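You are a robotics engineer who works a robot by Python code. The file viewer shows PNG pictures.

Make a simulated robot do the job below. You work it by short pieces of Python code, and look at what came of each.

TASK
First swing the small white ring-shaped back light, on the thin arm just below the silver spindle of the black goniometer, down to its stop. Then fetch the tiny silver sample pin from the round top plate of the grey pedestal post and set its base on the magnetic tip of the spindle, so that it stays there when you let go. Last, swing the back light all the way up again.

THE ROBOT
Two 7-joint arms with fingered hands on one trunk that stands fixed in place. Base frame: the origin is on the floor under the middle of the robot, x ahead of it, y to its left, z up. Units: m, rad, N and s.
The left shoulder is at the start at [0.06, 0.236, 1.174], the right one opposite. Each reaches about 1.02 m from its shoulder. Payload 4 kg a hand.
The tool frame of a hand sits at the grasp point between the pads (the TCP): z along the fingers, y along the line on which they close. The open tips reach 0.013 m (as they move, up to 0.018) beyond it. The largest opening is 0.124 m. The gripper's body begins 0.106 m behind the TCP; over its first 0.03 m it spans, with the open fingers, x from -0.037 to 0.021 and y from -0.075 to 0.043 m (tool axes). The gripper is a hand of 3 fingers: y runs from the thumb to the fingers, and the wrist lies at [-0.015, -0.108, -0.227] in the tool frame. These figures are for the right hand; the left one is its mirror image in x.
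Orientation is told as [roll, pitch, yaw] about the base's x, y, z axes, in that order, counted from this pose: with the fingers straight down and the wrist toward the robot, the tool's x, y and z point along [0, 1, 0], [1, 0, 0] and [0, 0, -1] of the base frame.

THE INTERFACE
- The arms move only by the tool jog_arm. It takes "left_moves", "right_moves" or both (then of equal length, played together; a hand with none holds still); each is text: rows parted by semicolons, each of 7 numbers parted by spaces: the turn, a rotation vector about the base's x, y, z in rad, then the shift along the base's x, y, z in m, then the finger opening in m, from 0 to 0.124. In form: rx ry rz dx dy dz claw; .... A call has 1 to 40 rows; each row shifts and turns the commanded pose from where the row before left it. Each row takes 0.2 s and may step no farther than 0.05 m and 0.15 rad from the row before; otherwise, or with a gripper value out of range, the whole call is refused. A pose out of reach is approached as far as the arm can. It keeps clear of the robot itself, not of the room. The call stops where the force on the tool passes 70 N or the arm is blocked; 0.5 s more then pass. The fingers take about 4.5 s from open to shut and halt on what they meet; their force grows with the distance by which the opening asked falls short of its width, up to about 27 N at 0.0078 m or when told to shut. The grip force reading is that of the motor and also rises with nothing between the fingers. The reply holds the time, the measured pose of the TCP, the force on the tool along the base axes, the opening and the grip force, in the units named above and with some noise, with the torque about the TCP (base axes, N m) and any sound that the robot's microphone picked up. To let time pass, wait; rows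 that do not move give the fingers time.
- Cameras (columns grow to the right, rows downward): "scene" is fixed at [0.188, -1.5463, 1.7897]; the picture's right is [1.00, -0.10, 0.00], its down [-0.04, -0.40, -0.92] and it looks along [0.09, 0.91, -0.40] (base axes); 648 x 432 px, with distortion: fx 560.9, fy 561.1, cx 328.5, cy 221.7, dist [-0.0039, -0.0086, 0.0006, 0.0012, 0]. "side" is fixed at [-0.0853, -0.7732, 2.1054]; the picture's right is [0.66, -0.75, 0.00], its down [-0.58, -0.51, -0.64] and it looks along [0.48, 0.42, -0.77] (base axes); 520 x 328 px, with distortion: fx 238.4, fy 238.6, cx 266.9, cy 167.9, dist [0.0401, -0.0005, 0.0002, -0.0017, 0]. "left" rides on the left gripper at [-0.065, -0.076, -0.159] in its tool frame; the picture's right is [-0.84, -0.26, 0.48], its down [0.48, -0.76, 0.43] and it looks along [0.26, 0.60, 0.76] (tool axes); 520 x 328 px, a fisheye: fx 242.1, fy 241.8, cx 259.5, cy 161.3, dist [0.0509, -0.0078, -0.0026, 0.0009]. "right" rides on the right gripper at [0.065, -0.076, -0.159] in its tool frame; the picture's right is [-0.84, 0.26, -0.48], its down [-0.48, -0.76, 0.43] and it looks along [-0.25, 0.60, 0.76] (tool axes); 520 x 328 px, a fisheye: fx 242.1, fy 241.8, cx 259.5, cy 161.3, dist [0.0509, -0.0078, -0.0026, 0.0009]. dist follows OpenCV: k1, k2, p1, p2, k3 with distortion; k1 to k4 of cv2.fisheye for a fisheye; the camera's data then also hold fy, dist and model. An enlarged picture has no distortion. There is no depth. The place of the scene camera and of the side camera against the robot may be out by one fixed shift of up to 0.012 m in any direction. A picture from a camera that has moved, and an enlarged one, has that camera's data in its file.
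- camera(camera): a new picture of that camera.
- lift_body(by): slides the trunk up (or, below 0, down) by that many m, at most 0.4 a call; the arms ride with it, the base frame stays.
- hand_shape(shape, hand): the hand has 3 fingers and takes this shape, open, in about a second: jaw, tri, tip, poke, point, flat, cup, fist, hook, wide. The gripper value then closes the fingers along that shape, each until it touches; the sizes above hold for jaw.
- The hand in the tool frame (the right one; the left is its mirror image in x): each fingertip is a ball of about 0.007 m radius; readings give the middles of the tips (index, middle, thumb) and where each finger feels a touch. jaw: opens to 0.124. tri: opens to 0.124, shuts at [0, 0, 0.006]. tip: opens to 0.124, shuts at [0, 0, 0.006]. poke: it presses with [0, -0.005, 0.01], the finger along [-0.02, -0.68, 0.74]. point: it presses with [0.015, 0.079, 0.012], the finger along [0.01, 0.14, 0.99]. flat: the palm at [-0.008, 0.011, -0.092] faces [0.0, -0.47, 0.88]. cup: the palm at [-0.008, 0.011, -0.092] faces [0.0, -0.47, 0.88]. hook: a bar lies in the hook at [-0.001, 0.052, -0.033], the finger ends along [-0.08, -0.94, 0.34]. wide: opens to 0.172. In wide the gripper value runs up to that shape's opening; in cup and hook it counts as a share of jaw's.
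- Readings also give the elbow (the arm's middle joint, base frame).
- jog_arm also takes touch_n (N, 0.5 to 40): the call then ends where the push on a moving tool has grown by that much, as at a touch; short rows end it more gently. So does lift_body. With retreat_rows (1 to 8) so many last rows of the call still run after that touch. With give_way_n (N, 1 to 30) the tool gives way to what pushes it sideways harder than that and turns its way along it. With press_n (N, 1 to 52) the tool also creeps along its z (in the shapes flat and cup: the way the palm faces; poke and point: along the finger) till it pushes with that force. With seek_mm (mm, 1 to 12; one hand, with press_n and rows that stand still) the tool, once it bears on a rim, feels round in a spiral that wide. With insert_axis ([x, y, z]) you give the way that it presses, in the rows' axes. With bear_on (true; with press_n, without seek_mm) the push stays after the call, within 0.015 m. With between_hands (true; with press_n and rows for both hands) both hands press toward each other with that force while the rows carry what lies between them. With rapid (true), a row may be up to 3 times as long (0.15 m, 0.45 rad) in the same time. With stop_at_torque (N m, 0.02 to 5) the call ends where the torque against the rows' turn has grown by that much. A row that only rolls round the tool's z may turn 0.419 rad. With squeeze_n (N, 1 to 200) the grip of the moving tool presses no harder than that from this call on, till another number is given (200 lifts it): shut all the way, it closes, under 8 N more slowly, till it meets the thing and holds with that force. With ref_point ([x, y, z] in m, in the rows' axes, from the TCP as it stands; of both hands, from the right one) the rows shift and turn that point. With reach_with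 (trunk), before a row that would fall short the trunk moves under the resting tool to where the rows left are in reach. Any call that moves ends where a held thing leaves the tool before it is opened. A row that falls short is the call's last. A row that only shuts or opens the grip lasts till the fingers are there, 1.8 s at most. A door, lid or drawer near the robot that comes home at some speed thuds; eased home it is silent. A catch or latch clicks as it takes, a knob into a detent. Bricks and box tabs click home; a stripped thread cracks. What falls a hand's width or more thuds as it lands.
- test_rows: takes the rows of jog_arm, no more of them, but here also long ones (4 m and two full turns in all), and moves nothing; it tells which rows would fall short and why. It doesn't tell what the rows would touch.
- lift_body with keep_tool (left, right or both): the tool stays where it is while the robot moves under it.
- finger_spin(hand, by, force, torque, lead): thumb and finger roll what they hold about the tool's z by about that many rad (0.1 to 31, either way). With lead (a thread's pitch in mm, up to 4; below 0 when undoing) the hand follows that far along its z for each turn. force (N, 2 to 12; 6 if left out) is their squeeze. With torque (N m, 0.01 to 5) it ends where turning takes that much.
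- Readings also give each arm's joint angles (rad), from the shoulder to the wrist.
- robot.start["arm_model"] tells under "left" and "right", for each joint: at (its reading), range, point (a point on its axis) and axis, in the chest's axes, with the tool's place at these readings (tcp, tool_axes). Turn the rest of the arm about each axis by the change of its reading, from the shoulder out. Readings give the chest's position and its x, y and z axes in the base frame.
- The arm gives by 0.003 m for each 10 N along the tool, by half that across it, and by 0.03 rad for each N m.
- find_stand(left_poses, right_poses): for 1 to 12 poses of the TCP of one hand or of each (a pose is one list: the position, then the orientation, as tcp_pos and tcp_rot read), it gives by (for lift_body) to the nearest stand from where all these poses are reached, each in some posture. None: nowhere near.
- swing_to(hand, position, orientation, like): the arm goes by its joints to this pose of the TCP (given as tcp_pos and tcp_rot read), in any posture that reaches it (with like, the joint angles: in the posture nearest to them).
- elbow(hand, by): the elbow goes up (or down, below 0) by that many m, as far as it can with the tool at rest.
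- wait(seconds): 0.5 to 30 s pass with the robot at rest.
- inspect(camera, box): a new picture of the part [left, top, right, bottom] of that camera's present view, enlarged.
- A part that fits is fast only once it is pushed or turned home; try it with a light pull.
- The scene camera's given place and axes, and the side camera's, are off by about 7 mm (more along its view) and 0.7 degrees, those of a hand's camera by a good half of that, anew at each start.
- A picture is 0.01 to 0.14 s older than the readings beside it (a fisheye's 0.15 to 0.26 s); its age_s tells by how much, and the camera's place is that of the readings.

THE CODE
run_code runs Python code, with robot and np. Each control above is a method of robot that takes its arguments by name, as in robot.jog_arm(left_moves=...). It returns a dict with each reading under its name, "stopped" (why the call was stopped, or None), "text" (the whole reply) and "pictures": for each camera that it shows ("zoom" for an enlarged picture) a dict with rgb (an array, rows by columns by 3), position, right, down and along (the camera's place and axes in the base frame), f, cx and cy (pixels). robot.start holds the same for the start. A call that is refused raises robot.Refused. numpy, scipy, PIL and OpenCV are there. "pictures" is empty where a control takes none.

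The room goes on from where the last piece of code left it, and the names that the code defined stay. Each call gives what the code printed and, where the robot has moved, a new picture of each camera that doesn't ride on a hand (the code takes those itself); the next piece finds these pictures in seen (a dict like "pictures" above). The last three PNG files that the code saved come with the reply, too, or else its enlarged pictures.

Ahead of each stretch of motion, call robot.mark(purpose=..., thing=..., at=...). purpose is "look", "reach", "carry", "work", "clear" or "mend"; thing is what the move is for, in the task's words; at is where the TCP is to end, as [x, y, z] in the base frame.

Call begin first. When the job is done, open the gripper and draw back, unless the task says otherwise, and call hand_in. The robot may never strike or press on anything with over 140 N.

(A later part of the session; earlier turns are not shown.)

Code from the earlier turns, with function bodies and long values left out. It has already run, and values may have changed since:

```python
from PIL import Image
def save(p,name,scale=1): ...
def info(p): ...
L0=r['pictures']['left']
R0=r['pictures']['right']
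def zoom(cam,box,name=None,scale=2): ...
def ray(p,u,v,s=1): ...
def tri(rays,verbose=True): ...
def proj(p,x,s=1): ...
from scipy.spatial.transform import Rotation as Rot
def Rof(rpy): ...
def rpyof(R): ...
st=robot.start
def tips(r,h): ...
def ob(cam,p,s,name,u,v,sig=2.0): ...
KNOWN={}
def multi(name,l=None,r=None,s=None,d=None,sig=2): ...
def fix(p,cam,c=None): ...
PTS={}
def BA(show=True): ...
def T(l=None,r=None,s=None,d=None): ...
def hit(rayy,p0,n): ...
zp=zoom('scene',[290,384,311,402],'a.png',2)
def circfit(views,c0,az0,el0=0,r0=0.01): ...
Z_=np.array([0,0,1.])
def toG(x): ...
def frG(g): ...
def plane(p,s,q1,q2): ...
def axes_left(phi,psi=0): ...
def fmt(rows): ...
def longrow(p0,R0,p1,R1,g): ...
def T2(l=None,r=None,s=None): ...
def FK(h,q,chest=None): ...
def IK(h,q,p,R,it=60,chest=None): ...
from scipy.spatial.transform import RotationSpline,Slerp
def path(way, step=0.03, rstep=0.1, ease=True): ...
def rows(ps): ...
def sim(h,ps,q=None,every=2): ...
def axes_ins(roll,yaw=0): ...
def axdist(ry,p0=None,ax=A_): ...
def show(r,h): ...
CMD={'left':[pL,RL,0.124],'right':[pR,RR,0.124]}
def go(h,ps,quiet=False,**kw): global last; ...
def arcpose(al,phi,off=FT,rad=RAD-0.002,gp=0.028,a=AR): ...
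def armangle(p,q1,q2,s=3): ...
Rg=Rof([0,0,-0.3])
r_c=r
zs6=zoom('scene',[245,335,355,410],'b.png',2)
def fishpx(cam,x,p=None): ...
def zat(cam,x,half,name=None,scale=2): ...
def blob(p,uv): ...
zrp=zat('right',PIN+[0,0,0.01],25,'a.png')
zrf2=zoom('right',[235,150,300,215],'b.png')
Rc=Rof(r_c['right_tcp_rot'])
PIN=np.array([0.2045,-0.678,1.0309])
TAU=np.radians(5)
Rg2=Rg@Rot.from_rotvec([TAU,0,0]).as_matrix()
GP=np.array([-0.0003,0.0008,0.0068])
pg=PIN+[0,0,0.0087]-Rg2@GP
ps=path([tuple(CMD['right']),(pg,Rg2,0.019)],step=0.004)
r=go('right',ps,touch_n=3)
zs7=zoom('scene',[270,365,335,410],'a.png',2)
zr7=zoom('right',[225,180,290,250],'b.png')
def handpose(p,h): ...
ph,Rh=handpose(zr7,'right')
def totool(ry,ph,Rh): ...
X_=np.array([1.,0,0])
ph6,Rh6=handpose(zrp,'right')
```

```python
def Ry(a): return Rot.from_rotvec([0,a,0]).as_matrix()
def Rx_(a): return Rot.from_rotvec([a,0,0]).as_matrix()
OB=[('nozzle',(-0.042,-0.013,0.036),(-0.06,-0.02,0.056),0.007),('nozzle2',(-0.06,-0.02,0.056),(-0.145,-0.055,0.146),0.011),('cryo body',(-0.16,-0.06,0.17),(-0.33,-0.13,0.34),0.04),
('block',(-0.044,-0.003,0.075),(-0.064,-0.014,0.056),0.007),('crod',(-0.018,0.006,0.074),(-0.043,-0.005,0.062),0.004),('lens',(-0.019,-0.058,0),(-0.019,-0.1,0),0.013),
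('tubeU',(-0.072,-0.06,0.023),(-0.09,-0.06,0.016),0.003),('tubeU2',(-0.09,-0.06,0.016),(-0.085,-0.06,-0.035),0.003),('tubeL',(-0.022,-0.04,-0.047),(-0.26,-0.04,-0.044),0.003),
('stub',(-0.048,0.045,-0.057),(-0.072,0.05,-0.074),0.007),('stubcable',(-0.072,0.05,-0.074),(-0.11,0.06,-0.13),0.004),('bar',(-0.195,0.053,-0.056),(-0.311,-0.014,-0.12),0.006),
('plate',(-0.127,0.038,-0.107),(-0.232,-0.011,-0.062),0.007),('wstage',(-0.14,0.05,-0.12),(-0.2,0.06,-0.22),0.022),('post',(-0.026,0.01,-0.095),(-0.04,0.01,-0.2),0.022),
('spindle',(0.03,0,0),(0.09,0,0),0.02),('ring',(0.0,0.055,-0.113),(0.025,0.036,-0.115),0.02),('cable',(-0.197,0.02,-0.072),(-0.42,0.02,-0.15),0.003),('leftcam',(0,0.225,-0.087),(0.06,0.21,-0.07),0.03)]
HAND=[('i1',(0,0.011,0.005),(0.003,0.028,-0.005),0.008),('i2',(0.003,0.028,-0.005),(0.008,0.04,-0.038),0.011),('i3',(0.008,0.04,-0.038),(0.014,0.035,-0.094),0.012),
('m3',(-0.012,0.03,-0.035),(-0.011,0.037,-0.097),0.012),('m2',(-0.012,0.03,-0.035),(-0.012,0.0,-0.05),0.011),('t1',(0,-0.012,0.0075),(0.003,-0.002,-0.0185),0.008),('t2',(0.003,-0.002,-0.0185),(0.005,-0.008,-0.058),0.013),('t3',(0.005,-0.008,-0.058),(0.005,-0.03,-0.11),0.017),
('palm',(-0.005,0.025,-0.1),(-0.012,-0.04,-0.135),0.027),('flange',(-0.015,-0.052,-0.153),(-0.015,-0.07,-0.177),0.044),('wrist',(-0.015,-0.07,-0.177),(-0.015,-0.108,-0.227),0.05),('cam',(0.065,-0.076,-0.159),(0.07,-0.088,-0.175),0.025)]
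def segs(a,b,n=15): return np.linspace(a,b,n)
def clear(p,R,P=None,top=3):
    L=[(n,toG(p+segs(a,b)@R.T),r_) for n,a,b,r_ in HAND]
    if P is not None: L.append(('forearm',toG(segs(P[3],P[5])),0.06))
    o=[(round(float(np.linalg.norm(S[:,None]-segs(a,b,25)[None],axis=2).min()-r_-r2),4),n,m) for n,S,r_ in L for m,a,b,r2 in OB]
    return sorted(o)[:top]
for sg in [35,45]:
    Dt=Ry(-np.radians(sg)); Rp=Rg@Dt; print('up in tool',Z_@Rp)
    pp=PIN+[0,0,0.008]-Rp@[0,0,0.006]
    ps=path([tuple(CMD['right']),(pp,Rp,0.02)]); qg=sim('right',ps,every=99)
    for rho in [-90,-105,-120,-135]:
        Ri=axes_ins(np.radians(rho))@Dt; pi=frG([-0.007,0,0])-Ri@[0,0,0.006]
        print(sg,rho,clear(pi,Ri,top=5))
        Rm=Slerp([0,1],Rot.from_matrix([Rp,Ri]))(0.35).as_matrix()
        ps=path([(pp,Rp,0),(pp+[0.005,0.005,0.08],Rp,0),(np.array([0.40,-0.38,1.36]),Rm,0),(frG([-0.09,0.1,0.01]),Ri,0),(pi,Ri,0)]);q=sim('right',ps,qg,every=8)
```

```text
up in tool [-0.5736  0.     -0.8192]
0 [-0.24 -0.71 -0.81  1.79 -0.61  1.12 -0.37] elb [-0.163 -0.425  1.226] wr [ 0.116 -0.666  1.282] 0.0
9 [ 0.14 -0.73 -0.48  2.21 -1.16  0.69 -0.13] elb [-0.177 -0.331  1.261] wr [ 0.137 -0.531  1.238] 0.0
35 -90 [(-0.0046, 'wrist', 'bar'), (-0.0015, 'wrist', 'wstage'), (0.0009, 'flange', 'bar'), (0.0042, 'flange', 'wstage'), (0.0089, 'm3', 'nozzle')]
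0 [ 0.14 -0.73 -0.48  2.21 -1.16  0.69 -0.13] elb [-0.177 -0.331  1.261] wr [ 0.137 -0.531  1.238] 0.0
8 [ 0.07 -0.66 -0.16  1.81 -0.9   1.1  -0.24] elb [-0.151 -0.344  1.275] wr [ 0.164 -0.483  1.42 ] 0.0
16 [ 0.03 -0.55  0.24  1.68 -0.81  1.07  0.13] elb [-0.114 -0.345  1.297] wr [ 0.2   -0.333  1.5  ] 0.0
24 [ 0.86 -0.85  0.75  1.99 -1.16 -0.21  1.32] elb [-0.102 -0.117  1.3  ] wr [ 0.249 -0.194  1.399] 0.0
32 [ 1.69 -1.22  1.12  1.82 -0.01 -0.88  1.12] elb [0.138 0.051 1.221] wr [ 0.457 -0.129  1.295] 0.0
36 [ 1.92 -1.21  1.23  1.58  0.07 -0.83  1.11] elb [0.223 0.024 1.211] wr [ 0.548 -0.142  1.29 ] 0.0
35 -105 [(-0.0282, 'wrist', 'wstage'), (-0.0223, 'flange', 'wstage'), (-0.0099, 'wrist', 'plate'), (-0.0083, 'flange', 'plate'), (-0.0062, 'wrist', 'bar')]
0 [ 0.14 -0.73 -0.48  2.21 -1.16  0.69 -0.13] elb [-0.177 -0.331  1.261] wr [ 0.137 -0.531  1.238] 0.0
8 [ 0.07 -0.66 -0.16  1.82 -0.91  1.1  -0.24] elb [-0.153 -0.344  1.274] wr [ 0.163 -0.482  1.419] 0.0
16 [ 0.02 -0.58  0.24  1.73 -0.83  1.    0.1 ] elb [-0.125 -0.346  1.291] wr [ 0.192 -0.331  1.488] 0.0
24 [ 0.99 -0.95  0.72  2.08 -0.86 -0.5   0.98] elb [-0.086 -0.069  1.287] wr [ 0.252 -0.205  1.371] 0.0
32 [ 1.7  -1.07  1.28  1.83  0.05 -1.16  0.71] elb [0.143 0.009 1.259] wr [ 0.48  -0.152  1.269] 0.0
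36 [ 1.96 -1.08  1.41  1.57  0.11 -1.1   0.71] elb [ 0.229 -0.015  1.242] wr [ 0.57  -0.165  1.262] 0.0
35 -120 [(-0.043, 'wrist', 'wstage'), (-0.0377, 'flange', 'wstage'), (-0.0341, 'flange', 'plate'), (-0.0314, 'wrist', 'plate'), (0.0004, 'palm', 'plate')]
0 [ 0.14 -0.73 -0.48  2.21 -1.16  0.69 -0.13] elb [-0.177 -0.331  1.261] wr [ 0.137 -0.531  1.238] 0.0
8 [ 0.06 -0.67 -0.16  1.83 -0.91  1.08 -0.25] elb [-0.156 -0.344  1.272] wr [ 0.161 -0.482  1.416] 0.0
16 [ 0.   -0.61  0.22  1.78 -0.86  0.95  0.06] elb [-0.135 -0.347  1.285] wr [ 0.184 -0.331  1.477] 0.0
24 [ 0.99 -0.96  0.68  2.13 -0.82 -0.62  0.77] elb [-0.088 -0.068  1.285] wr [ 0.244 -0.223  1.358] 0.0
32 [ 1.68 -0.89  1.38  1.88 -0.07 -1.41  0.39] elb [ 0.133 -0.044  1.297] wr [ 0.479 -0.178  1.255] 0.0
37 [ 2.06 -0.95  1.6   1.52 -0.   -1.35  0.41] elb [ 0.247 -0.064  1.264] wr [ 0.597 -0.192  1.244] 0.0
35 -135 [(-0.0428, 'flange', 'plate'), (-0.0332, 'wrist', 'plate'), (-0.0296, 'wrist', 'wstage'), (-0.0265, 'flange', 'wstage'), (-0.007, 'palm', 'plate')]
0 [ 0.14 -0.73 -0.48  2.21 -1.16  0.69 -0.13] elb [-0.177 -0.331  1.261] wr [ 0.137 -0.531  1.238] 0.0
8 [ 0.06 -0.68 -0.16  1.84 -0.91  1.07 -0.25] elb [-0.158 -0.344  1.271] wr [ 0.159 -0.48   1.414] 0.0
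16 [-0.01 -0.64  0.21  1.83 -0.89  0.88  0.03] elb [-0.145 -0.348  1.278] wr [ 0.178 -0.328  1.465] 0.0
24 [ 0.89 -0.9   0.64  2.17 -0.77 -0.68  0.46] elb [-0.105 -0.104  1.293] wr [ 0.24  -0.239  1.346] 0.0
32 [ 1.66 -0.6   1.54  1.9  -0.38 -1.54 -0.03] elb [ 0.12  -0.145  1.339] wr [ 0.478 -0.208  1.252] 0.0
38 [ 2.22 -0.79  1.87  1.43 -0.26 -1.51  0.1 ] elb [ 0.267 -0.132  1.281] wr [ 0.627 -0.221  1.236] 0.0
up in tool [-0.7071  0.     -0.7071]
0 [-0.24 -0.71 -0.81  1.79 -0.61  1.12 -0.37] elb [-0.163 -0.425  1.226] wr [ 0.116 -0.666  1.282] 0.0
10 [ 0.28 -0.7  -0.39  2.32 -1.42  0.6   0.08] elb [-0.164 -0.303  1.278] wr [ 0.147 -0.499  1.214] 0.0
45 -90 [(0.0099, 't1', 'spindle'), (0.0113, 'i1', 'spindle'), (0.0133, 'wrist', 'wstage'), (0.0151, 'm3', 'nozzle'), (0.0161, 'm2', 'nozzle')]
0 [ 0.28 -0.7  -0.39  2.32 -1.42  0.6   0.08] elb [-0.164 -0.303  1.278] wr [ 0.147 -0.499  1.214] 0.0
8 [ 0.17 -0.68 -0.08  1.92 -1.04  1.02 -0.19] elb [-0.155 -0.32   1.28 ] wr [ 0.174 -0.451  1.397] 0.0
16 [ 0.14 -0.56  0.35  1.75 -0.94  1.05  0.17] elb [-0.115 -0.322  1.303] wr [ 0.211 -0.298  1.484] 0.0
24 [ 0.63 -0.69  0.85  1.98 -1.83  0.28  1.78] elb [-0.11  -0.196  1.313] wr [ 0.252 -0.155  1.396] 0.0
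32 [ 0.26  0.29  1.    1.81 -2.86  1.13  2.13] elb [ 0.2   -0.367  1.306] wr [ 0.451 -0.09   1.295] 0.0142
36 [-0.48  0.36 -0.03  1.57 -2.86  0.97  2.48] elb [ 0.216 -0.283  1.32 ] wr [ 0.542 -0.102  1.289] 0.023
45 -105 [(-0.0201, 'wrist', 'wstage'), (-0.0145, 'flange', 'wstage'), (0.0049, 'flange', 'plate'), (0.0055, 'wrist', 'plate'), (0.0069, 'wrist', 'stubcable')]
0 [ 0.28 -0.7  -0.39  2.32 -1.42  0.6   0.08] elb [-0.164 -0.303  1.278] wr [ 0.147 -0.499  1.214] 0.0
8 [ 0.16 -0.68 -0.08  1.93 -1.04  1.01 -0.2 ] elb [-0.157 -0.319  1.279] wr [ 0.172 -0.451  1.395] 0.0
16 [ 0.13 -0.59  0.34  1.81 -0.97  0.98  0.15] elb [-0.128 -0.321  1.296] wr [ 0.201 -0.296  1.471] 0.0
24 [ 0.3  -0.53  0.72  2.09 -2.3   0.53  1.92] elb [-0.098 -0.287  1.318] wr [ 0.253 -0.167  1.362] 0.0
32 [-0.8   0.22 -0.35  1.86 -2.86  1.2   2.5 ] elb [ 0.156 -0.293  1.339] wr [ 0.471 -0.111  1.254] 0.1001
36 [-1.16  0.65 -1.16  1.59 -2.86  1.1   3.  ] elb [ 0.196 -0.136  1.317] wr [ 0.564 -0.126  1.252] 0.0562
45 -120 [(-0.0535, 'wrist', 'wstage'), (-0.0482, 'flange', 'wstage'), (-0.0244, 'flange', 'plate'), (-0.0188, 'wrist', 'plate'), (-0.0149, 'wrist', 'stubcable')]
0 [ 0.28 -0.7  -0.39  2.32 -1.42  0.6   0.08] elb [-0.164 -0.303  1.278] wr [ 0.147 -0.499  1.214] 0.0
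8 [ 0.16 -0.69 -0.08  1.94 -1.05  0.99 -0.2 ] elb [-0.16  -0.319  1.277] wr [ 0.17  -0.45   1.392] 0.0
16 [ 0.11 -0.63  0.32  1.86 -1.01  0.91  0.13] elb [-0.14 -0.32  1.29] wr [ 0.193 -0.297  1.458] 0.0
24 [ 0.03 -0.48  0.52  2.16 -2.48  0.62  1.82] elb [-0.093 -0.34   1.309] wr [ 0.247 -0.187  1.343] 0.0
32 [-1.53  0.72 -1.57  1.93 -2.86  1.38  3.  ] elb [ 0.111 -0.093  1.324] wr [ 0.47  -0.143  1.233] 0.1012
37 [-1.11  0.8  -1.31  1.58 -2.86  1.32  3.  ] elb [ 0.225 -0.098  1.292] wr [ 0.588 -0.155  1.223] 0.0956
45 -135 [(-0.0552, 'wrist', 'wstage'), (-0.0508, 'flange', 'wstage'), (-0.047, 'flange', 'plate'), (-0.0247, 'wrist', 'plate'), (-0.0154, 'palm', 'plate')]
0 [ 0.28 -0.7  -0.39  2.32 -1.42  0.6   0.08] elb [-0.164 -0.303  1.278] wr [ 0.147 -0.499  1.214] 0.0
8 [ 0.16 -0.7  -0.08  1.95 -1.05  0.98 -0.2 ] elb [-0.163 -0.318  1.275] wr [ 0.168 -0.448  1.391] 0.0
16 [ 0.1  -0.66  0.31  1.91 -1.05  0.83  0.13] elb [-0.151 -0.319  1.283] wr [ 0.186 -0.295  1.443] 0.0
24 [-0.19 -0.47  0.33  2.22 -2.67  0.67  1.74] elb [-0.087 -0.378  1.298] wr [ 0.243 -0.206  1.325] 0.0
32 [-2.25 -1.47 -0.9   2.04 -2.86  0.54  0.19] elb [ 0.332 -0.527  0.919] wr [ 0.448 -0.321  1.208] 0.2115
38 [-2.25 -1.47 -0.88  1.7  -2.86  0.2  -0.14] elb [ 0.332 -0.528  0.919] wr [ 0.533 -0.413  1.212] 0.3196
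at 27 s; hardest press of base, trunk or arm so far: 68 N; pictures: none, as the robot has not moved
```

```python
for sg in [40,48]:
    Dt=Ry(-np.radians(sg)); Rp=Rg@Dt
    pp=PIN+[0,0,0.008]-Rp@[0,0,0.006]
    ps=path([tuple(CMD['right']),(pp,Rp,0.02)]); qg=sim('right',ps,every=99)
    for rho in [-75,-60,-45]:
        Ri=axes_ins(np.radians(rho))@Dt; pi=frG([-0.007,0,0])-Ri@[0,0,0.006]
        print(sg,rho,clear(pi,Ri,top=6),rpyof(Ri))
        Rm=Slerp([0,1],Rot.from_matrix([Rp,Ri]))(0.35).as_matrix()
        ps=path([(pp,Rp,0),(pp+[0.005,0.005,0.08],Rp,0),(np.array([0.42,-0.42,1.36]),Rm,0),(frG([-0.08,0.08,0.01]),Ri,0),(pi,Ri,0)]);q=sim('right',ps,qg,every=7)
```

```text
0 [-0.24 -0.71 -0.81  1.79 -0.61  1.12 -0.37] elb [-0.163 -0.425  1.226] wr [ 0.116 -0.666  1.282] 0.0
10 [ 0.21 -0.72 -0.44  2.27 -1.28  0.64 -0.04] elb [-0.171 -0.317  1.27 ] wr [ 0.142 -0.514  1.227] 0.0
40 -75 [(0.0033, 'm3', 'nozzle'), (0.0043, 'm2', 'nozzle'), (0.0098, 't1', 'spindle'), (0.0113, 'i1', 'spindle'), (0.0124, 'i2', 'nozzle'), (0.0145, 'i3', 'crod')] [ 0.8727 -1.309  -0.7854]
0 [ 0.21 -0.72 -0.44  2.27 -1.28  0.64 -0.04] elb [-0.171 -0.317  1.27 ] wr [ 0.142 -0.514  1.227] 0.0
7 [ 0.11 -0.67 -0.18  1.9  -0.99  1.02 -0.23] elb [-0.155 -0.335  1.276] wr [ 0.167 -0.486  1.389] 0.0
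14 [ 0.07 -0.5   0.14  1.64 -0.86  1.12  0.01] elb [-0.096 -0.346  1.305] wr [ 0.223 -0.385  1.494] 0.0
21 [ 0.12 -0.45  0.47  1.74 -0.99  0.72  0.67] elb [-0.079 -0.331  1.317] wr [ 0.248 -0.252  1.478] 0.0
28 [ 0.6  -0.29  1.08  1.9  -2.29  0.63  2.32] elb [ 0.001 -0.291  1.346] wr [ 0.338 -0.131  1.372] 0.0
35 [ 0.33  0.55  1.22  1.55 -2.78  0.98  1.97] elb [ 0.279 -0.383  1.256] wr [ 0.517 -0.104  1.33 ] 0.0
36 [ 0.31  0.57  1.21  1.52 -2.79  0.96  1.96] elb [ 0.287 -0.38   1.251] wr [ 0.528 -0.106  1.329] 0.0
40 -60 [(-0.0054, 'm3', 'nozzle'), (-0.0044, 'm2', 'nozzle'), (0.0019, 'i3', 'crod'), (0.0029, 'i2', 'crod'), (0.0054, 'i2', 'nozzle'), (0.008, 'm3', 'block')] [ 0.8727 -1.0472 -0.7854]
0 [ 0.21 -0.72 -0.44  2.27 -1.28  0.64 -0.04] elb [-0.171 -0.317  1.27 ] wr [ 0.142 -0.514  1.227] 0.0
7 [ 0.11 -0.66 -0.18  1.89 -0.99  1.02 -0.23] elb [-0.153 -0.335  1.277] wr [ 0.169 -0.487  1.39 ] 0.0
14 [ 0.08 -0.47  0.14  1.59 -0.85  1.18  0.02] elb [-0.085 -0.347  1.31 ] wr [ 0.232 -0.387  1.503] 0.0
21 [ 0.1  -0.39  0.49  1.63 -0.92  0.89  0.67] elb [-0.055 -0.338  1.323] wr [ 0.261 -0.252  1.504] 0.0
28 [ 0.57 -0.24  1.11  1.78 -1.82  0.64  1.99] elb [ 0.013 -0.302  1.346] wr [ 0.335 -0.124  1.413] 0.0
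35 [ 0.25  0.53  1.22  1.45 -2.45  1.    1.89] elb [ 0.277 -0.368  1.264] wr [ 0.508 -0.096  1.374] 0.0
36 [ 0.24  0.56  1.21  1.41 -2.47  0.99  1.88] elb [ 0.284 -0.365  1.26 ] wr [ 0.519 -0.097  1.373] 0.0
40 -45 [(-0.0127, 'm3', 'nozzle'), (-0.0117, 'm2', 'nozzle'), (-0.0078, 'i3', 'crod'), (-0.0037, 'i3', 'block'), (-0.0033, 'i2', 'crod'), (-0.0019, 'm3', 'block')] [ 0.8727 -0.7854 -0.7854]
0 [ 0.21 -0.72 -0.44  2.27 -1.28  0.64 -0.04] elb [-0.171 -0.317  1.27 ] wr [ 0.142 -0.514  1.227] 0.0
7 [ 0.12 -0.66 -0.18  1.89 -0.99  1.03 -0.23] elb [-0.152 -0.335  1.278] wr [ 0.17  -0.487  1.391] 0.0
14 [ 0.09 -0.44  0.15  1.55 -0.83  1.24  0.04] elb [-0.073 -0.347  1.314] wr [ 0.242 -0.39   1.511] 0.0
21 [ 0.09 -0.31  0.51  1.51 -0.87  1.06  0.69] elb [-0.027 -0.343  1.329] wr [ 0.276 -0.255  1.53 ] 0.0
28 [ 0.27 -0.09  0.97  1.64 -1.53  0.85  1.74] elb [ 0.056 -0.34   1.34 ] wr [ 0.339 -0.124  1.455] 0.0
35 [ 0.08  0.46  1.    1.3  -2.07  0.97  1.85] elb [ 0.257 -0.338  1.287] wr [ 0.508 -0.096  1.42 ] 0.0
36 [ 0.07  0.48  0.99  1.27 -2.07  0.96  1.84] elb [ 0.265 -0.336  1.283] wr [ 0.519 -0.097  1.419] 0.0
0 [-0.24 -0.71 -0.81  1.79 -0.61  1.12 -0.37] elb [-0.163 -0.425  1.226] wr [ 0.116 -0.666  1.282] 0.0
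11 [ 0.31 -0.7  -0.37  2.35 -1.53  0.58  0.16] elb [-0.16  -0.296  1.282] wr [ 0.15  -0.491  1.206] 0.0
48 -75 [(0.008, 'm3', 'nozzle'), (0.009, 'm2', 'nozzle'), (0.01, 't1', 'spindle'), (0.0112, 'i1', 'spindle'), (0.0153, 'i2', 'nozzle'), (0.0164, 'i3', 'crod')] [ 0.733  -1.309  -0.7854]
0 [ 0.31 -0.7  -0.37  2.35 -1.53  0.58  0.16] elb [-0.16  -0.296  1.282] wr [ 0.15  -0.491  1.206] 0.0
7 [ 0.2  -0.68 -0.12  1.99 -1.11  0.94 -0.18] elb [-0.156 -0.313  1.281] wr [ 0.175 -0.462  1.369] 0.0
14 [ 0.16 -0.52  0.22  1.71 -0.97  1.09  0.04] elb [-0.098 -0.328  1.309] wr [ 0.233 -0.358  1.479] 0.0
21 [ 0.22 -0.45  0.59  1.75 -1.12  0.8   0.74] elb [-0.073 -0.314  1.323] wr [ 0.256 -0.221  1.474] 0.0
28 [ 0.69 -0.25  1.26  1.86 -2.13  0.79  2.07] elb [ 0.018 -0.29   1.348] wr [ 0.338 -0.1    1.377] 0.0
35 [ 1.85 -0.53  2.06  1.51 -2.43  0.67  2.68] elb [ 0.153 -0.165  1.337] wr [ 0.515 -0.073  1.336] 0.0
36 [ 1.88 -0.55  2.07  1.48 -2.44  0.65  2.7 ] elb [ 0.162 -0.16   1.334] wr [ 0.526 -0.074  1.336] 0.0
48 -60 [(-0.0015, 'm3', 'nozzle'), (-0.0005, 'm2', 'nozzle'), (0.003, 'i3', 'crod'), (0.004, 'i2', 'crod'), (0.0092, 'i2', 'nozzle'), (0.0099, 'm3', 'crod')] [ 0.733  -1.0472 -0.7854]
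0 [ 0.31 -0.7  -0.37  2.35 -1.53  0.58  0.16] elb [-0.16  -0.296  1.282] wr [ 0.15  -0.491  1.206] 0.0
7 [ 0.2  -0.68 -0.12  1.98 -1.1   0.94 -0.18] elb [-0.154 -0.313  1.282] wr [ 0.177 -0.462  1.37 ] 0.0
14 [ 0.17 -0.48  0.24  1.66 -0.95  1.15  0.05] elb [-0.086 -0.33   1.314] wr [ 0.242 -0.36   1.489] 0.0
21 [ 0.21 -0.37  0.62  1.62 -1.04  0.98  0.71] elb [-0.045 -0.324  1.33 ] wr [ 0.27  -0.222  1.503] 0.0
28 [ 0.53 -0.09  1.26  1.72 -1.82  0.94  1.78] elb [ 0.059 -0.33   1.343] wr [ 0.337 -0.094  1.423] 0.0
35 [ 0.14  0.57  1.18  1.38 -2.42  1.15  1.74] elb [ 0.29  -0.343  1.264] wr [ 0.508 -0.066  1.386] 0.0
36 [ 0.13  0.59  1.17  1.34 -2.43  1.13  1.73] elb [ 0.297 -0.34   1.26 ] wr [ 0.519 -0.067  1.386] 0.0
48 -45 [(-0.0112, 'm3', 'nozzle'), (-0.0102, 'm2', 'nozzle'), (-0.0077, 'i3', 'crod'), (-0.0034, 'i2', 'crod'), (-0.0019, 'i3', 'block'), (-0.0001, 'm3', 'block')] [ 0.733  -0.7854 -0.7854]
0 [ 0.31 -0.7  -0.37  2.35 -1.53  0.58  0.16] elb [-0.16  -0.296  1.282] wr [ 0.15  -0.491  1.206] 0.0
7 [ 0.21 -0.67 -0.11  1.98 -1.1   0.95 -0.18] elb [-0.153 -0.313  1.283] wr [ 0.178 -0.463  1.371] 0.0
14 [ 0.19 -0.45  0.25  1.61 -0.93  1.21  0.05] elb [-0.074 -0.331  1.318] wr [ 0.252 -0.363  1.498] 0.0
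21 [ 0.19 -0.28  0.65  1.49 -0.99  1.16  0.71] elb [-0.013 -0.333  1.335] wr [ 0.287 -0.226  1.531] 0.0
28 [ 0.23  0.04  1.1   1.56 -1.61  1.12  1.63] elb [ 0.101 -0.347  1.336] wr [ 0.344 -0.096  1.469] 0.0
35 [-0.02  0.53  1.02  1.19 -2.07  1.14  1.68] elb [ 0.278 -0.315  1.281] wr [ 0.51  -0.068  1.437] 0.0
36 [-0.03  0.55  1.01  1.16 -2.08  1.12  1.66] elb [ 0.285 -0.311  1.276] wr [ 0.521 -0.07   1.436] 0.0
at 27 s; hardest press of base, trunk or arm so far: 68 N; pictures: none, as the robot has not moved
```

```python
SG=np.radians(45); Dt=Ry(-SG); Rg=Rof([0,0,-0.2]); Rp=Rg@Dt
p0,R0_,_=CMD['right']
pu=PIN+[0,0,0.052]
ps=path([tuple(CMD['right']),(p0+[0,0,0.016],Slerp([0,1],Rot.from_matrix([R0_,Rp]))(0.12).as_matrix(),0.033),(pu,Rp,0.075)],step=0.007,rstep=0.1)
print(np.array([p-PIN for p,_,_ in ps])); sim('right',ps,every=5)
robot.mark(purpose='mend',thing='sample pin',at=[float(v) for v in pu])
r=go('right',ps,quiet=True)
assert not r['stopped']
last=r=robot.hand_shape(shape='tip',hand='right'); show(r,'right'); CMD['right'][2]=0.124
zs8=zoom('scene',[235,320,365,410],'a.png',2); save(robot.camera(camera='right')['pictures']['right'],'b.png',2); zd8=zoom('side',[255,235,330,300],'c.png',3)
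```

```text
[[-0.0001  0.0003  0.0155]
 [-0.0001  0.0003  0.018 ]
 [-0.0001  0.0004  0.0227]
 [-0.0001  0.0004  0.0291]
 [-0.0001  0.0003  0.0345]
 [-0.0001  0.0003  0.039 ]
 [-0.0001  0.0003  0.0425]
 [-0.0001  0.0002  0.0453]
 [-0.0001  0.0002  0.0475]
 [-0.      0.0001  0.0492]
 [-0.      0.0001  0.0507]
 [-0.      0.      0.0516]
 [ 0.      0.      0.052 ]]
0 [-0.24 -0.71 -0.81  1.79 -0.61  1.12 -0.37] elb [-0.163 -0.425  1.226] wr [ 0.116 -0.666  1.282] 0.0
5 [-0.15 -0.72 -0.67  1.86 -0.73  1.06 -0.37] elb [-0.171 -0.401  1.235] wr [ 0.122 -0.623  1.301] 0.0
10 [ 0.08 -0.78 -0.45  2.16 -1.14  0.76 -0.26] elb [-0.193 -0.338  1.246] wr [ 0.129 -0.526  1.267] 0.0
12 [ 0.14 -0.78 -0.41  2.23 -1.25  0.69 -0.21] elb [-0.194 -0.323  1.249] wr [ 0.129 -0.51   1.254] 0.0
  err [-0.0026  0.0015  0.0015] [ 0.002  -0.0024  0.003 ]
t 31.8 stopped None
  tcp_pos [0.2019, -0.6766, 1.0842]
  tcp_rot [-0.781, -0.001, -0.198]
  contact_force [0.8, -0.6, 0.2]
  moment [-0.01, 0.0, 0.0]
  finger_gap 0.1226
  grip_force 0.0
  fingertips [[0.0002, 0.0692, 0.0052], [-0.0089, -0.0062, -0.0557], [-0.0009, -0.0677, 0.0017]]
  joint angles [0.131, -0.798, -0.412, 2.225, -1.248, 0.705, -0.215]
  elbow [-0.2011, -0.3229, 1.2423]
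  tipsG [[-0.7932, -0.0716, -0.317], [-0.8047, 0.0114, -0.2674], [-0.8676, 0.0433, -0.3138]] chest [0.0015, -0.0004, 0.9547]
  + hardest press of base, trunk or arm so far 68 N
  + stops so far 1
at 32 s; hardest press of base, trunk or arm so far: 68 N; pictures: scene, side, a.png, b.png, c.png
```

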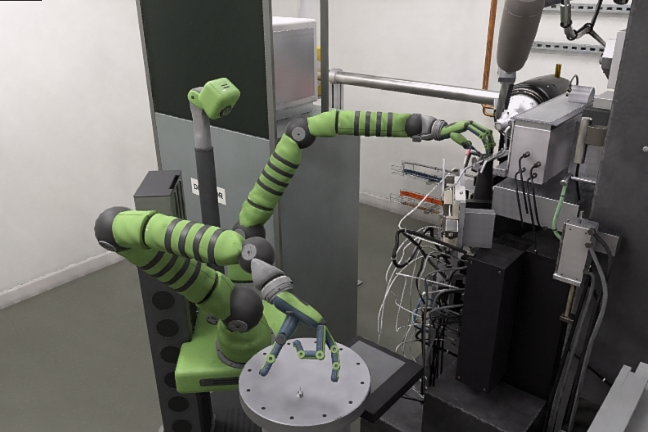

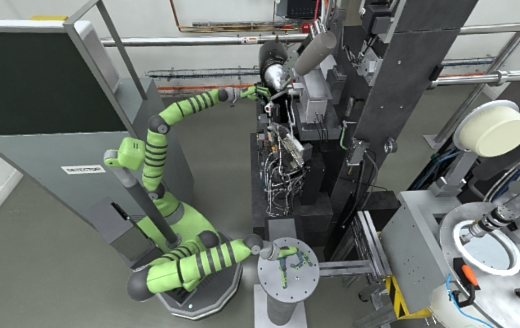

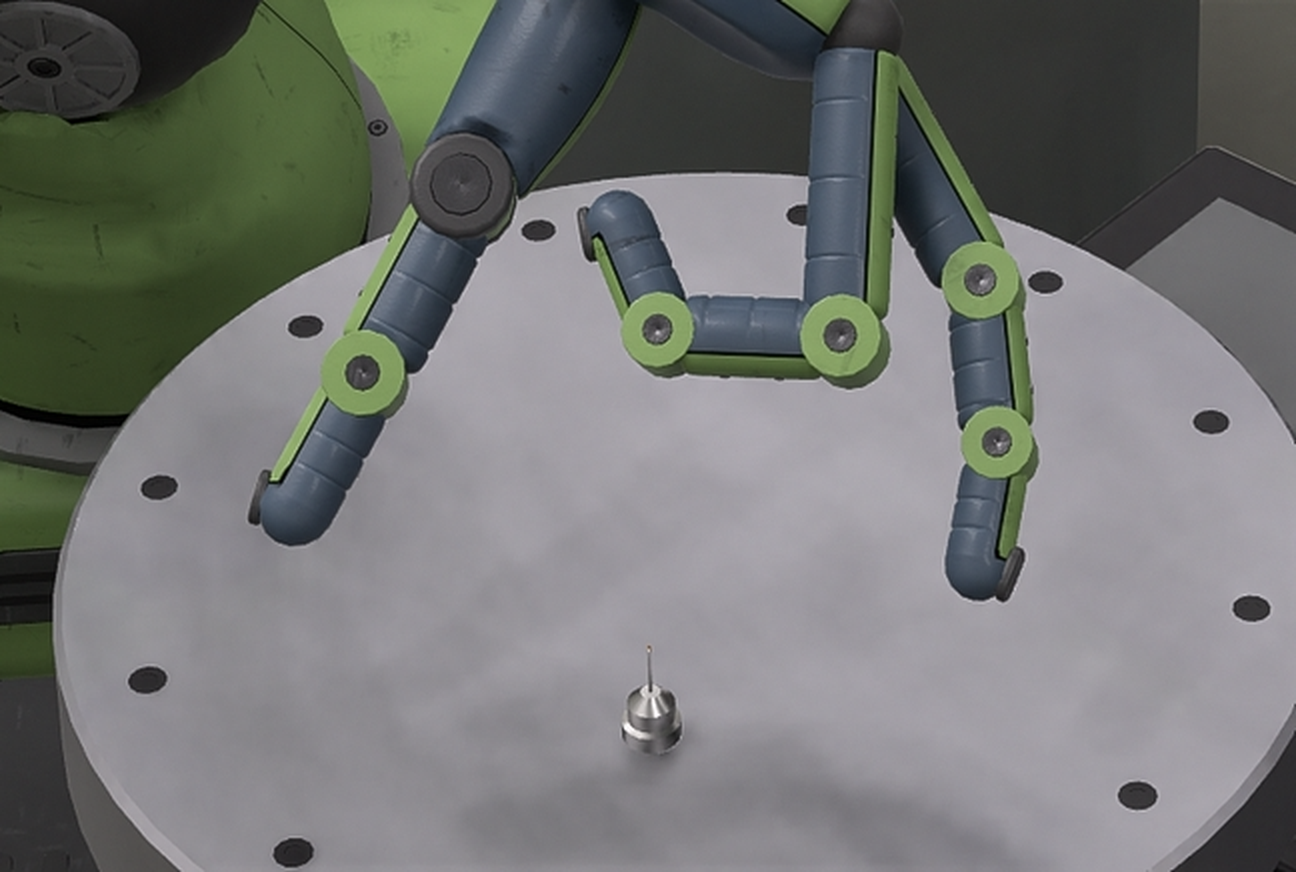

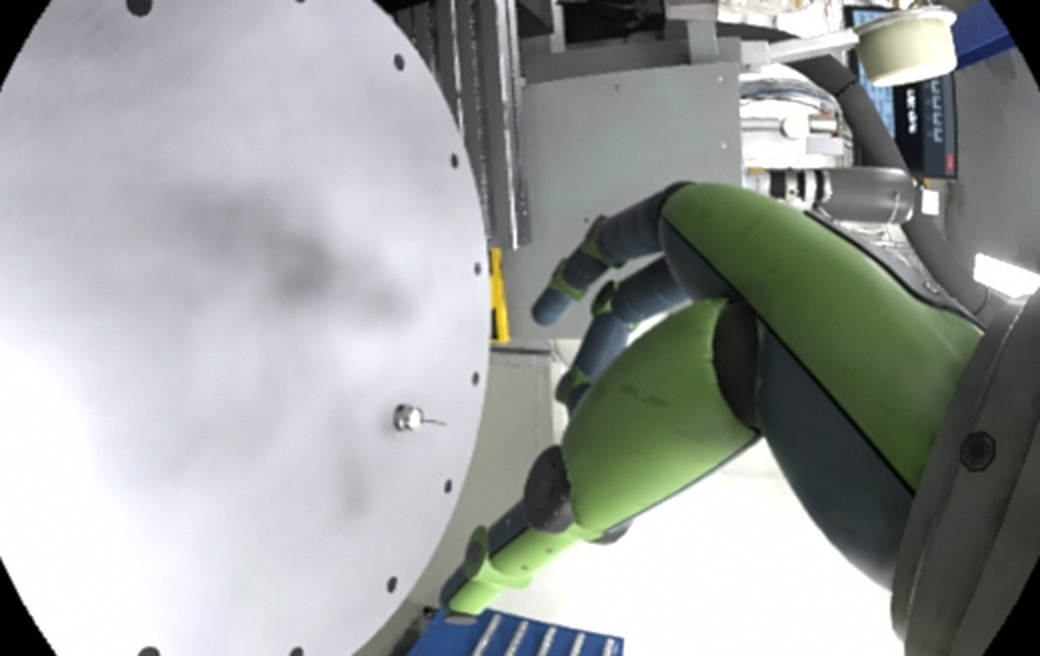

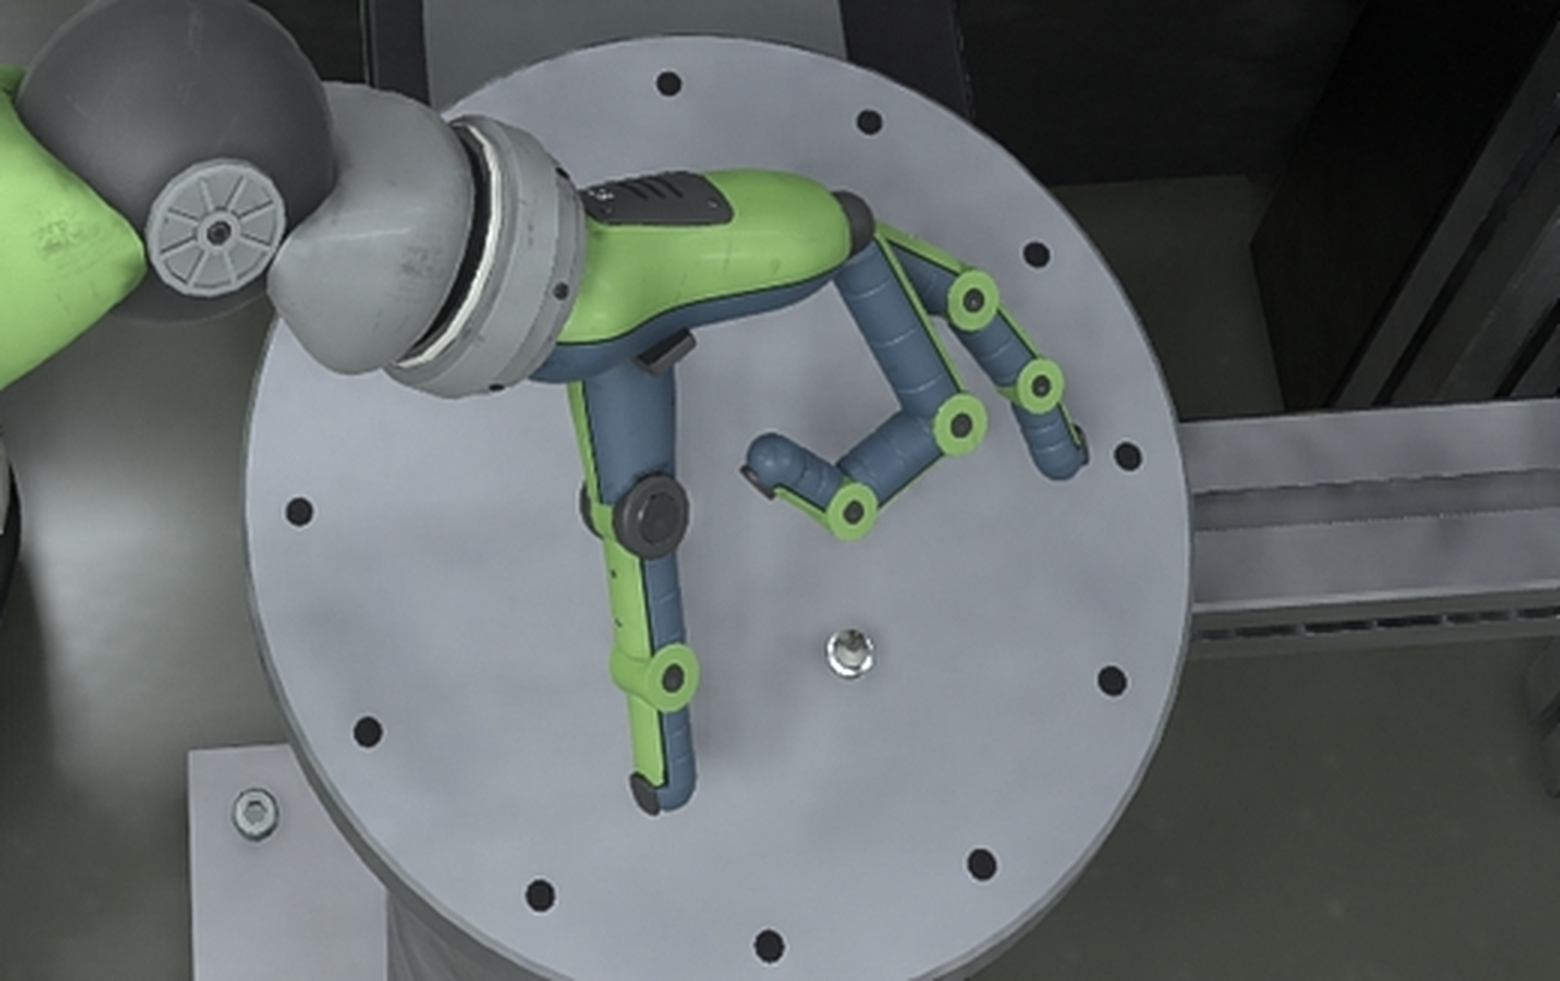

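```python
zr8=zat('right',PIN+[0,0,0.01],25)
OFF=np.array(last['right_tcp_pos'])-CMD['right'][0]; print(OFF)
pg=PIN+[0,0,0.0115]-Rp@[0,0,0.005]
ps=path([tuple(CMD['right']),(pg-OFF,Rp,0.021)],step=0.0022)
robot.mark(purpose='reach',thing='sample pin',at=[float(v) for v in pg])
r=go('right',ps+[ps[-1]]*2,touch_n=3); r_e=r
print((tips(r,'right')-PIN)@Rg)
zs9=zoom('scene',[270,365,335,410],'a.png',2); zr9=zoom('right',[225,180,290,250],'b.png'); zd9=zoom('side',[282,262,312,288],'c.png',3)
for p,c,s in [(zs9,'scene',2),(zr9,'right',2),(zd9,'side',3)]: print([proj(fix(p,c),t,s) for t in list(tips(r,'right')[[0,2]])+[PTS['pintop'],PIN]])
```

```text
[-0.0026  0.0014  0.0013]
t 37.9 stopped None
  tcp_pos [0.205, -0.6743, 1.0438]
  tcp_rot [-0.781, 0.001, -0.198]
  contact_force [-1.0, -0.3, -1.2]
  moment [0.01, -0.01, -0.01]
  finger_gap 0.0188
  grip_force 0.0
  fingertips [[0.0013, 0.0171, 0.0051], [-0.0092, -0.0066, -0.0563], [0.0008, -0.0173, 0.0089]]
  joint angles [0.164, -0.773, -0.461, 2.309, -1.361, 0.607, -0.098]
  elbow [-0.1922, -0.3191, 1.2517]
  tipsG [[-0.8175, -0.0283, -0.3582], [-0.8008, 0.0112, -0.3071], [-0.8391, -0.0013, -0.3605]] chest [0.0015, -0.0004, 0.9544]
  + left_mean force [0.33, -0.26, -0.1]
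  + right_mean force [-0.13, 0.16, 0.14]
  + right joints allow a turn about the tool's z of [2.618, -3.316]
  + hardest press of base, trunk or arm so far 68 N
  + stops so far 1
  err [-0.0028  0.0016 -0.0008] [0.0045 0.0001 0.002 ]
[[ 0.0011  0.0169 -0.0083]
 [ 0.0368 -0.0069 -0.0594]
 [-0.002  -0.0175 -0.006 ]]
[array([772.151 , 532.2944]), array([430.0442, 546.774 ]), array([603.8327, 512.474 ]), array([606.9841, 592.8904])]
[array([504.5796, 336.9736]), array([301.6669, 938.9992]), array([458.676 , 621.7611]), array([287.7409, 597.52  ])]
[array([894.8473, 482.2543]), array([675.443 , 714.0082]), array([787.4871, 583.8793]), array([779.3492, 610.4357])]
at 38 s; hardest press of base, trunk or arm so far: 68 N; pictures: scene, side, a.png, b.png, c.png
```

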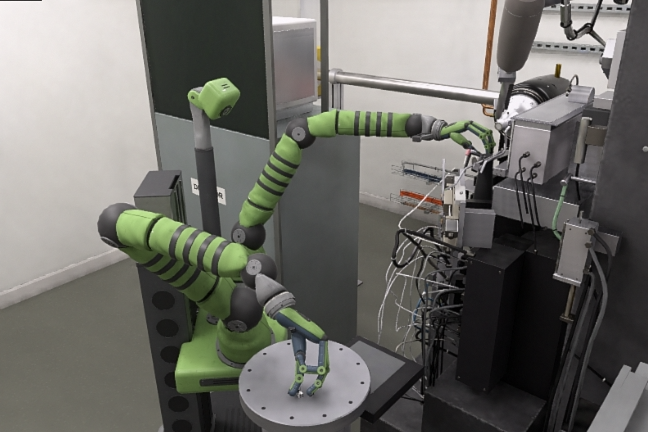

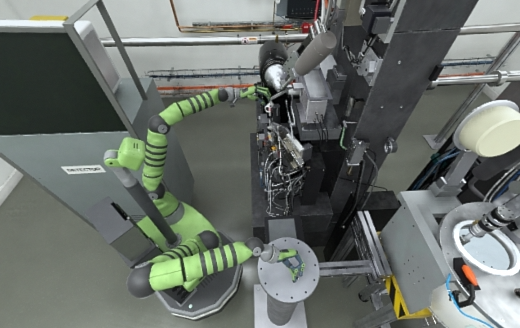

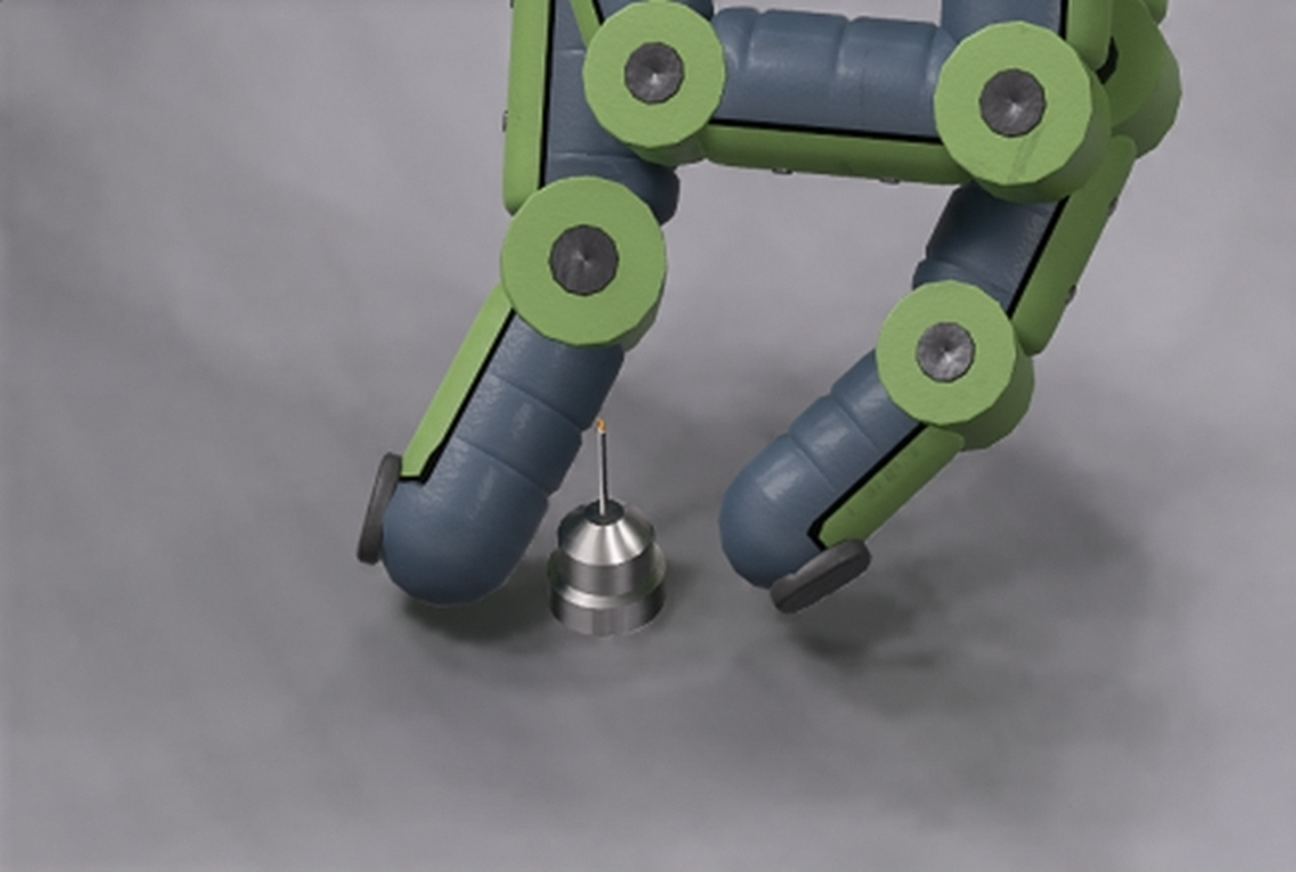

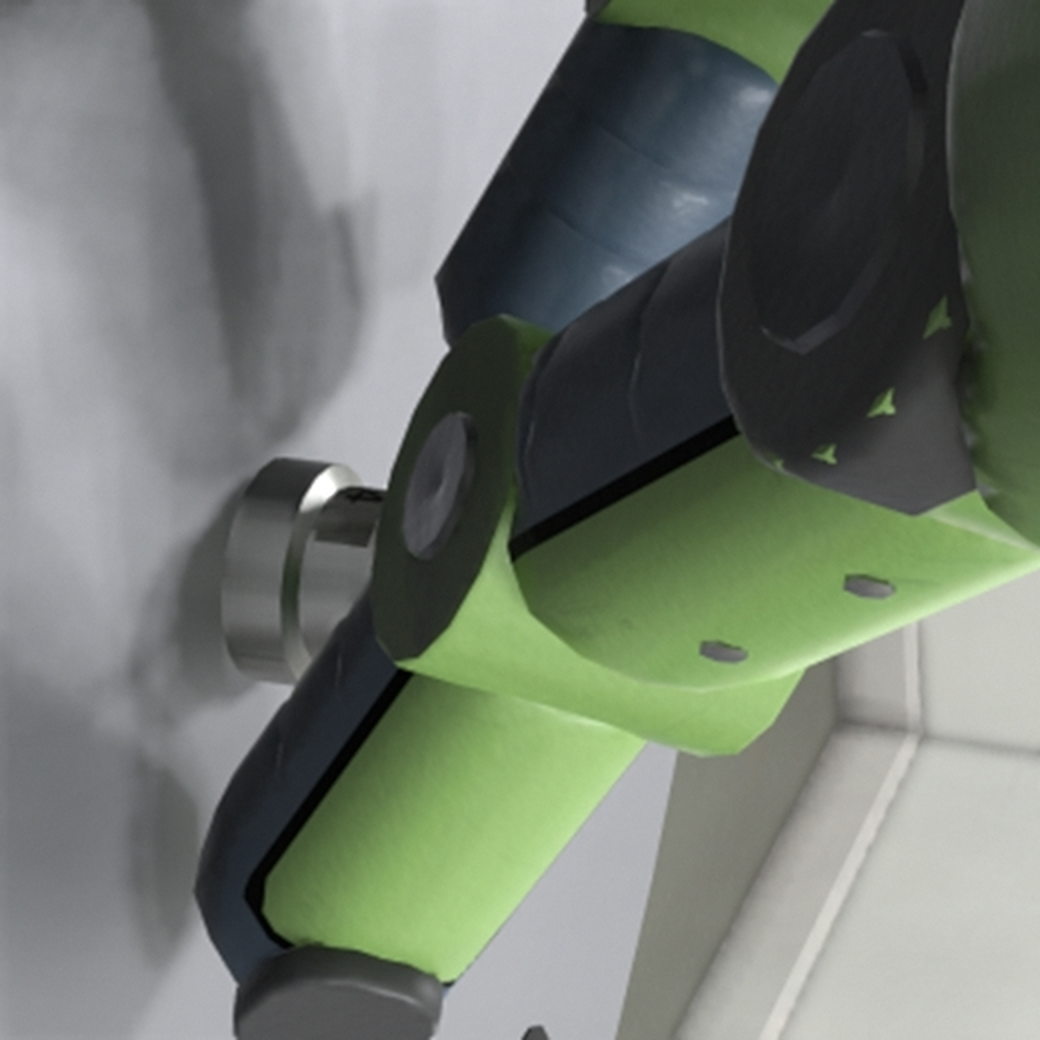

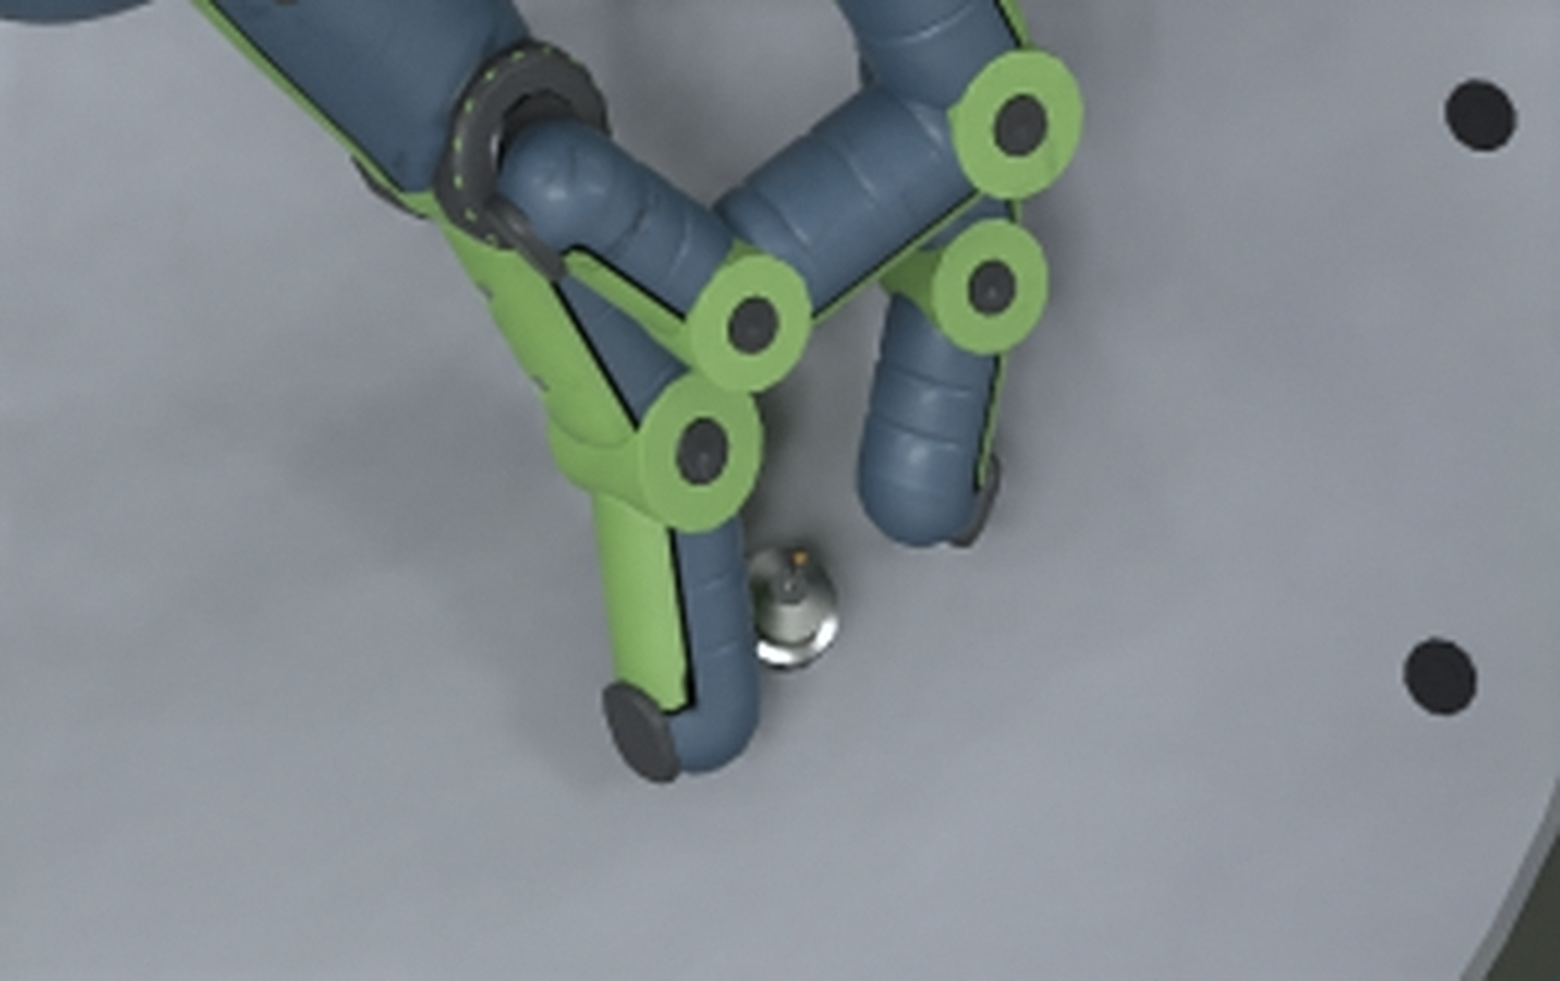

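```python
ph,Rh=handpose(zr9,'right');print(ph,rpyof(Rh))
def circ(pts):
    P=np.array(pts,float);s=np.linalg.lstsq(np.c_[2*P,np.ones(len(P))],(P**2).sum(1),rcond=None)[0];return s[:2],np.sqrt(s[2]+s[0]**2+s[1]**2)
print(circ([(383,530),(400,578),(445,604),(495,590),(520,555)]),circ([(721,520),(730,562),(765,586),(735,478)]))
dsd=np.array([791,585])-proj(fix(zd9,'side'),PTS['pintop'],3)
for nm,s_,d_ in [('thumb',(455,531),(697,710)),('index',(786,523),(919,487)),('tIP',(584,260),(702,450)),('iDIP',(945,351),(991,287)),('mDIP',(654,72),(752,325)),('mPIP',(1012,102),(1020,125))]:
    x,e=tri([ray(fix(zs9,'scene'),*s_,2),ray(fix(zd9,'side'),*(d_-dsd),3)]);print(nm,(x-PIN)@Rg,'tool',(x-ph)@Rh,e)
def drawpin(p,cam,base,d,name,s=2):
    from PIL import ImageDraw
    im=Image.fromarray(p['rgb'].astype(np.uint8));im=im.resize((im.width*s,im.height*s),Image.LANCZOS);D=ImageDraw.Draw(im);q=fix(p,cam)
    e1=np.cross(d,[0.3,0.5,0.2]);e1/=np.linalg.norm(e1);e2=np.cross(d,e1);th=np.linspace(0,2*np.pi,60)
    for h,r_ in [(0,.006),(.0035,.006),(.0081,.00485),(.0102,.002)]:
        D.line([tuple(v) for v in proj(q,base+d*h+r_*(np.outer(np.cos(th),e1)+np.outer(np.sin(th),e2)),s).T],fill=(255,0,0))
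    D.line([tuple(proj(q,base+d*h,s)) for h in (.0102,.022)],fill=(255,0,0));im.save(name)
zr9=zoom('right',[215,180,280,250]); print(handpose(zr9,'right')[0])
drawpin(zr9,'right',PIN,Z_,'a.png');drawpin(zr8,'right',PIN,Z_,'b.png')
zs9b=zoom('scene',[270,365,335,410],'c.png',2)
```

```text
[ 0.2083 -0.6746  1.0465] [-0.7821 -0.0025 -0.1971]
(array([453.33  , 533.7975]), np.float64(70.06566629747071)) (array([786.8635, 522.5455]), np.float64(67.6631574672387))
thumb [-0.0028 -0.0155 -0.0084] tool [ 0.0002 -0.0186  0.0098] [0.0008 0.0008]
index [-0.0007  0.0181 -0.0109] tool [-0.0001  0.015   0.0067] [0.0005 0.0005]
tIP [ 0.0132 -0.0037 -0.0308] tool [-0.0042 -0.0067 -0.0173] [0.0001 0.0001]
iDIP [ 0.0075  0.0337 -0.0273] tool [-0.0058  0.0306 -0.0106] [0.0002 0.0002]
mDIP [ 0.0161  0.0035 -0.0526] tool [-0.0175  0.0005 -0.0347] [0.0002 0.0002]
mPIP [ 0.014   0.0399 -0.0536] tool [-0.0197  0.037  -0.0338] [0.0002 0.0002]
[ 0.2083 -0.6746  1.0465]
at 38 s; hardest press of base, trunk or arm so far: 68 N; pictures: a.png, b.png, c.png
```

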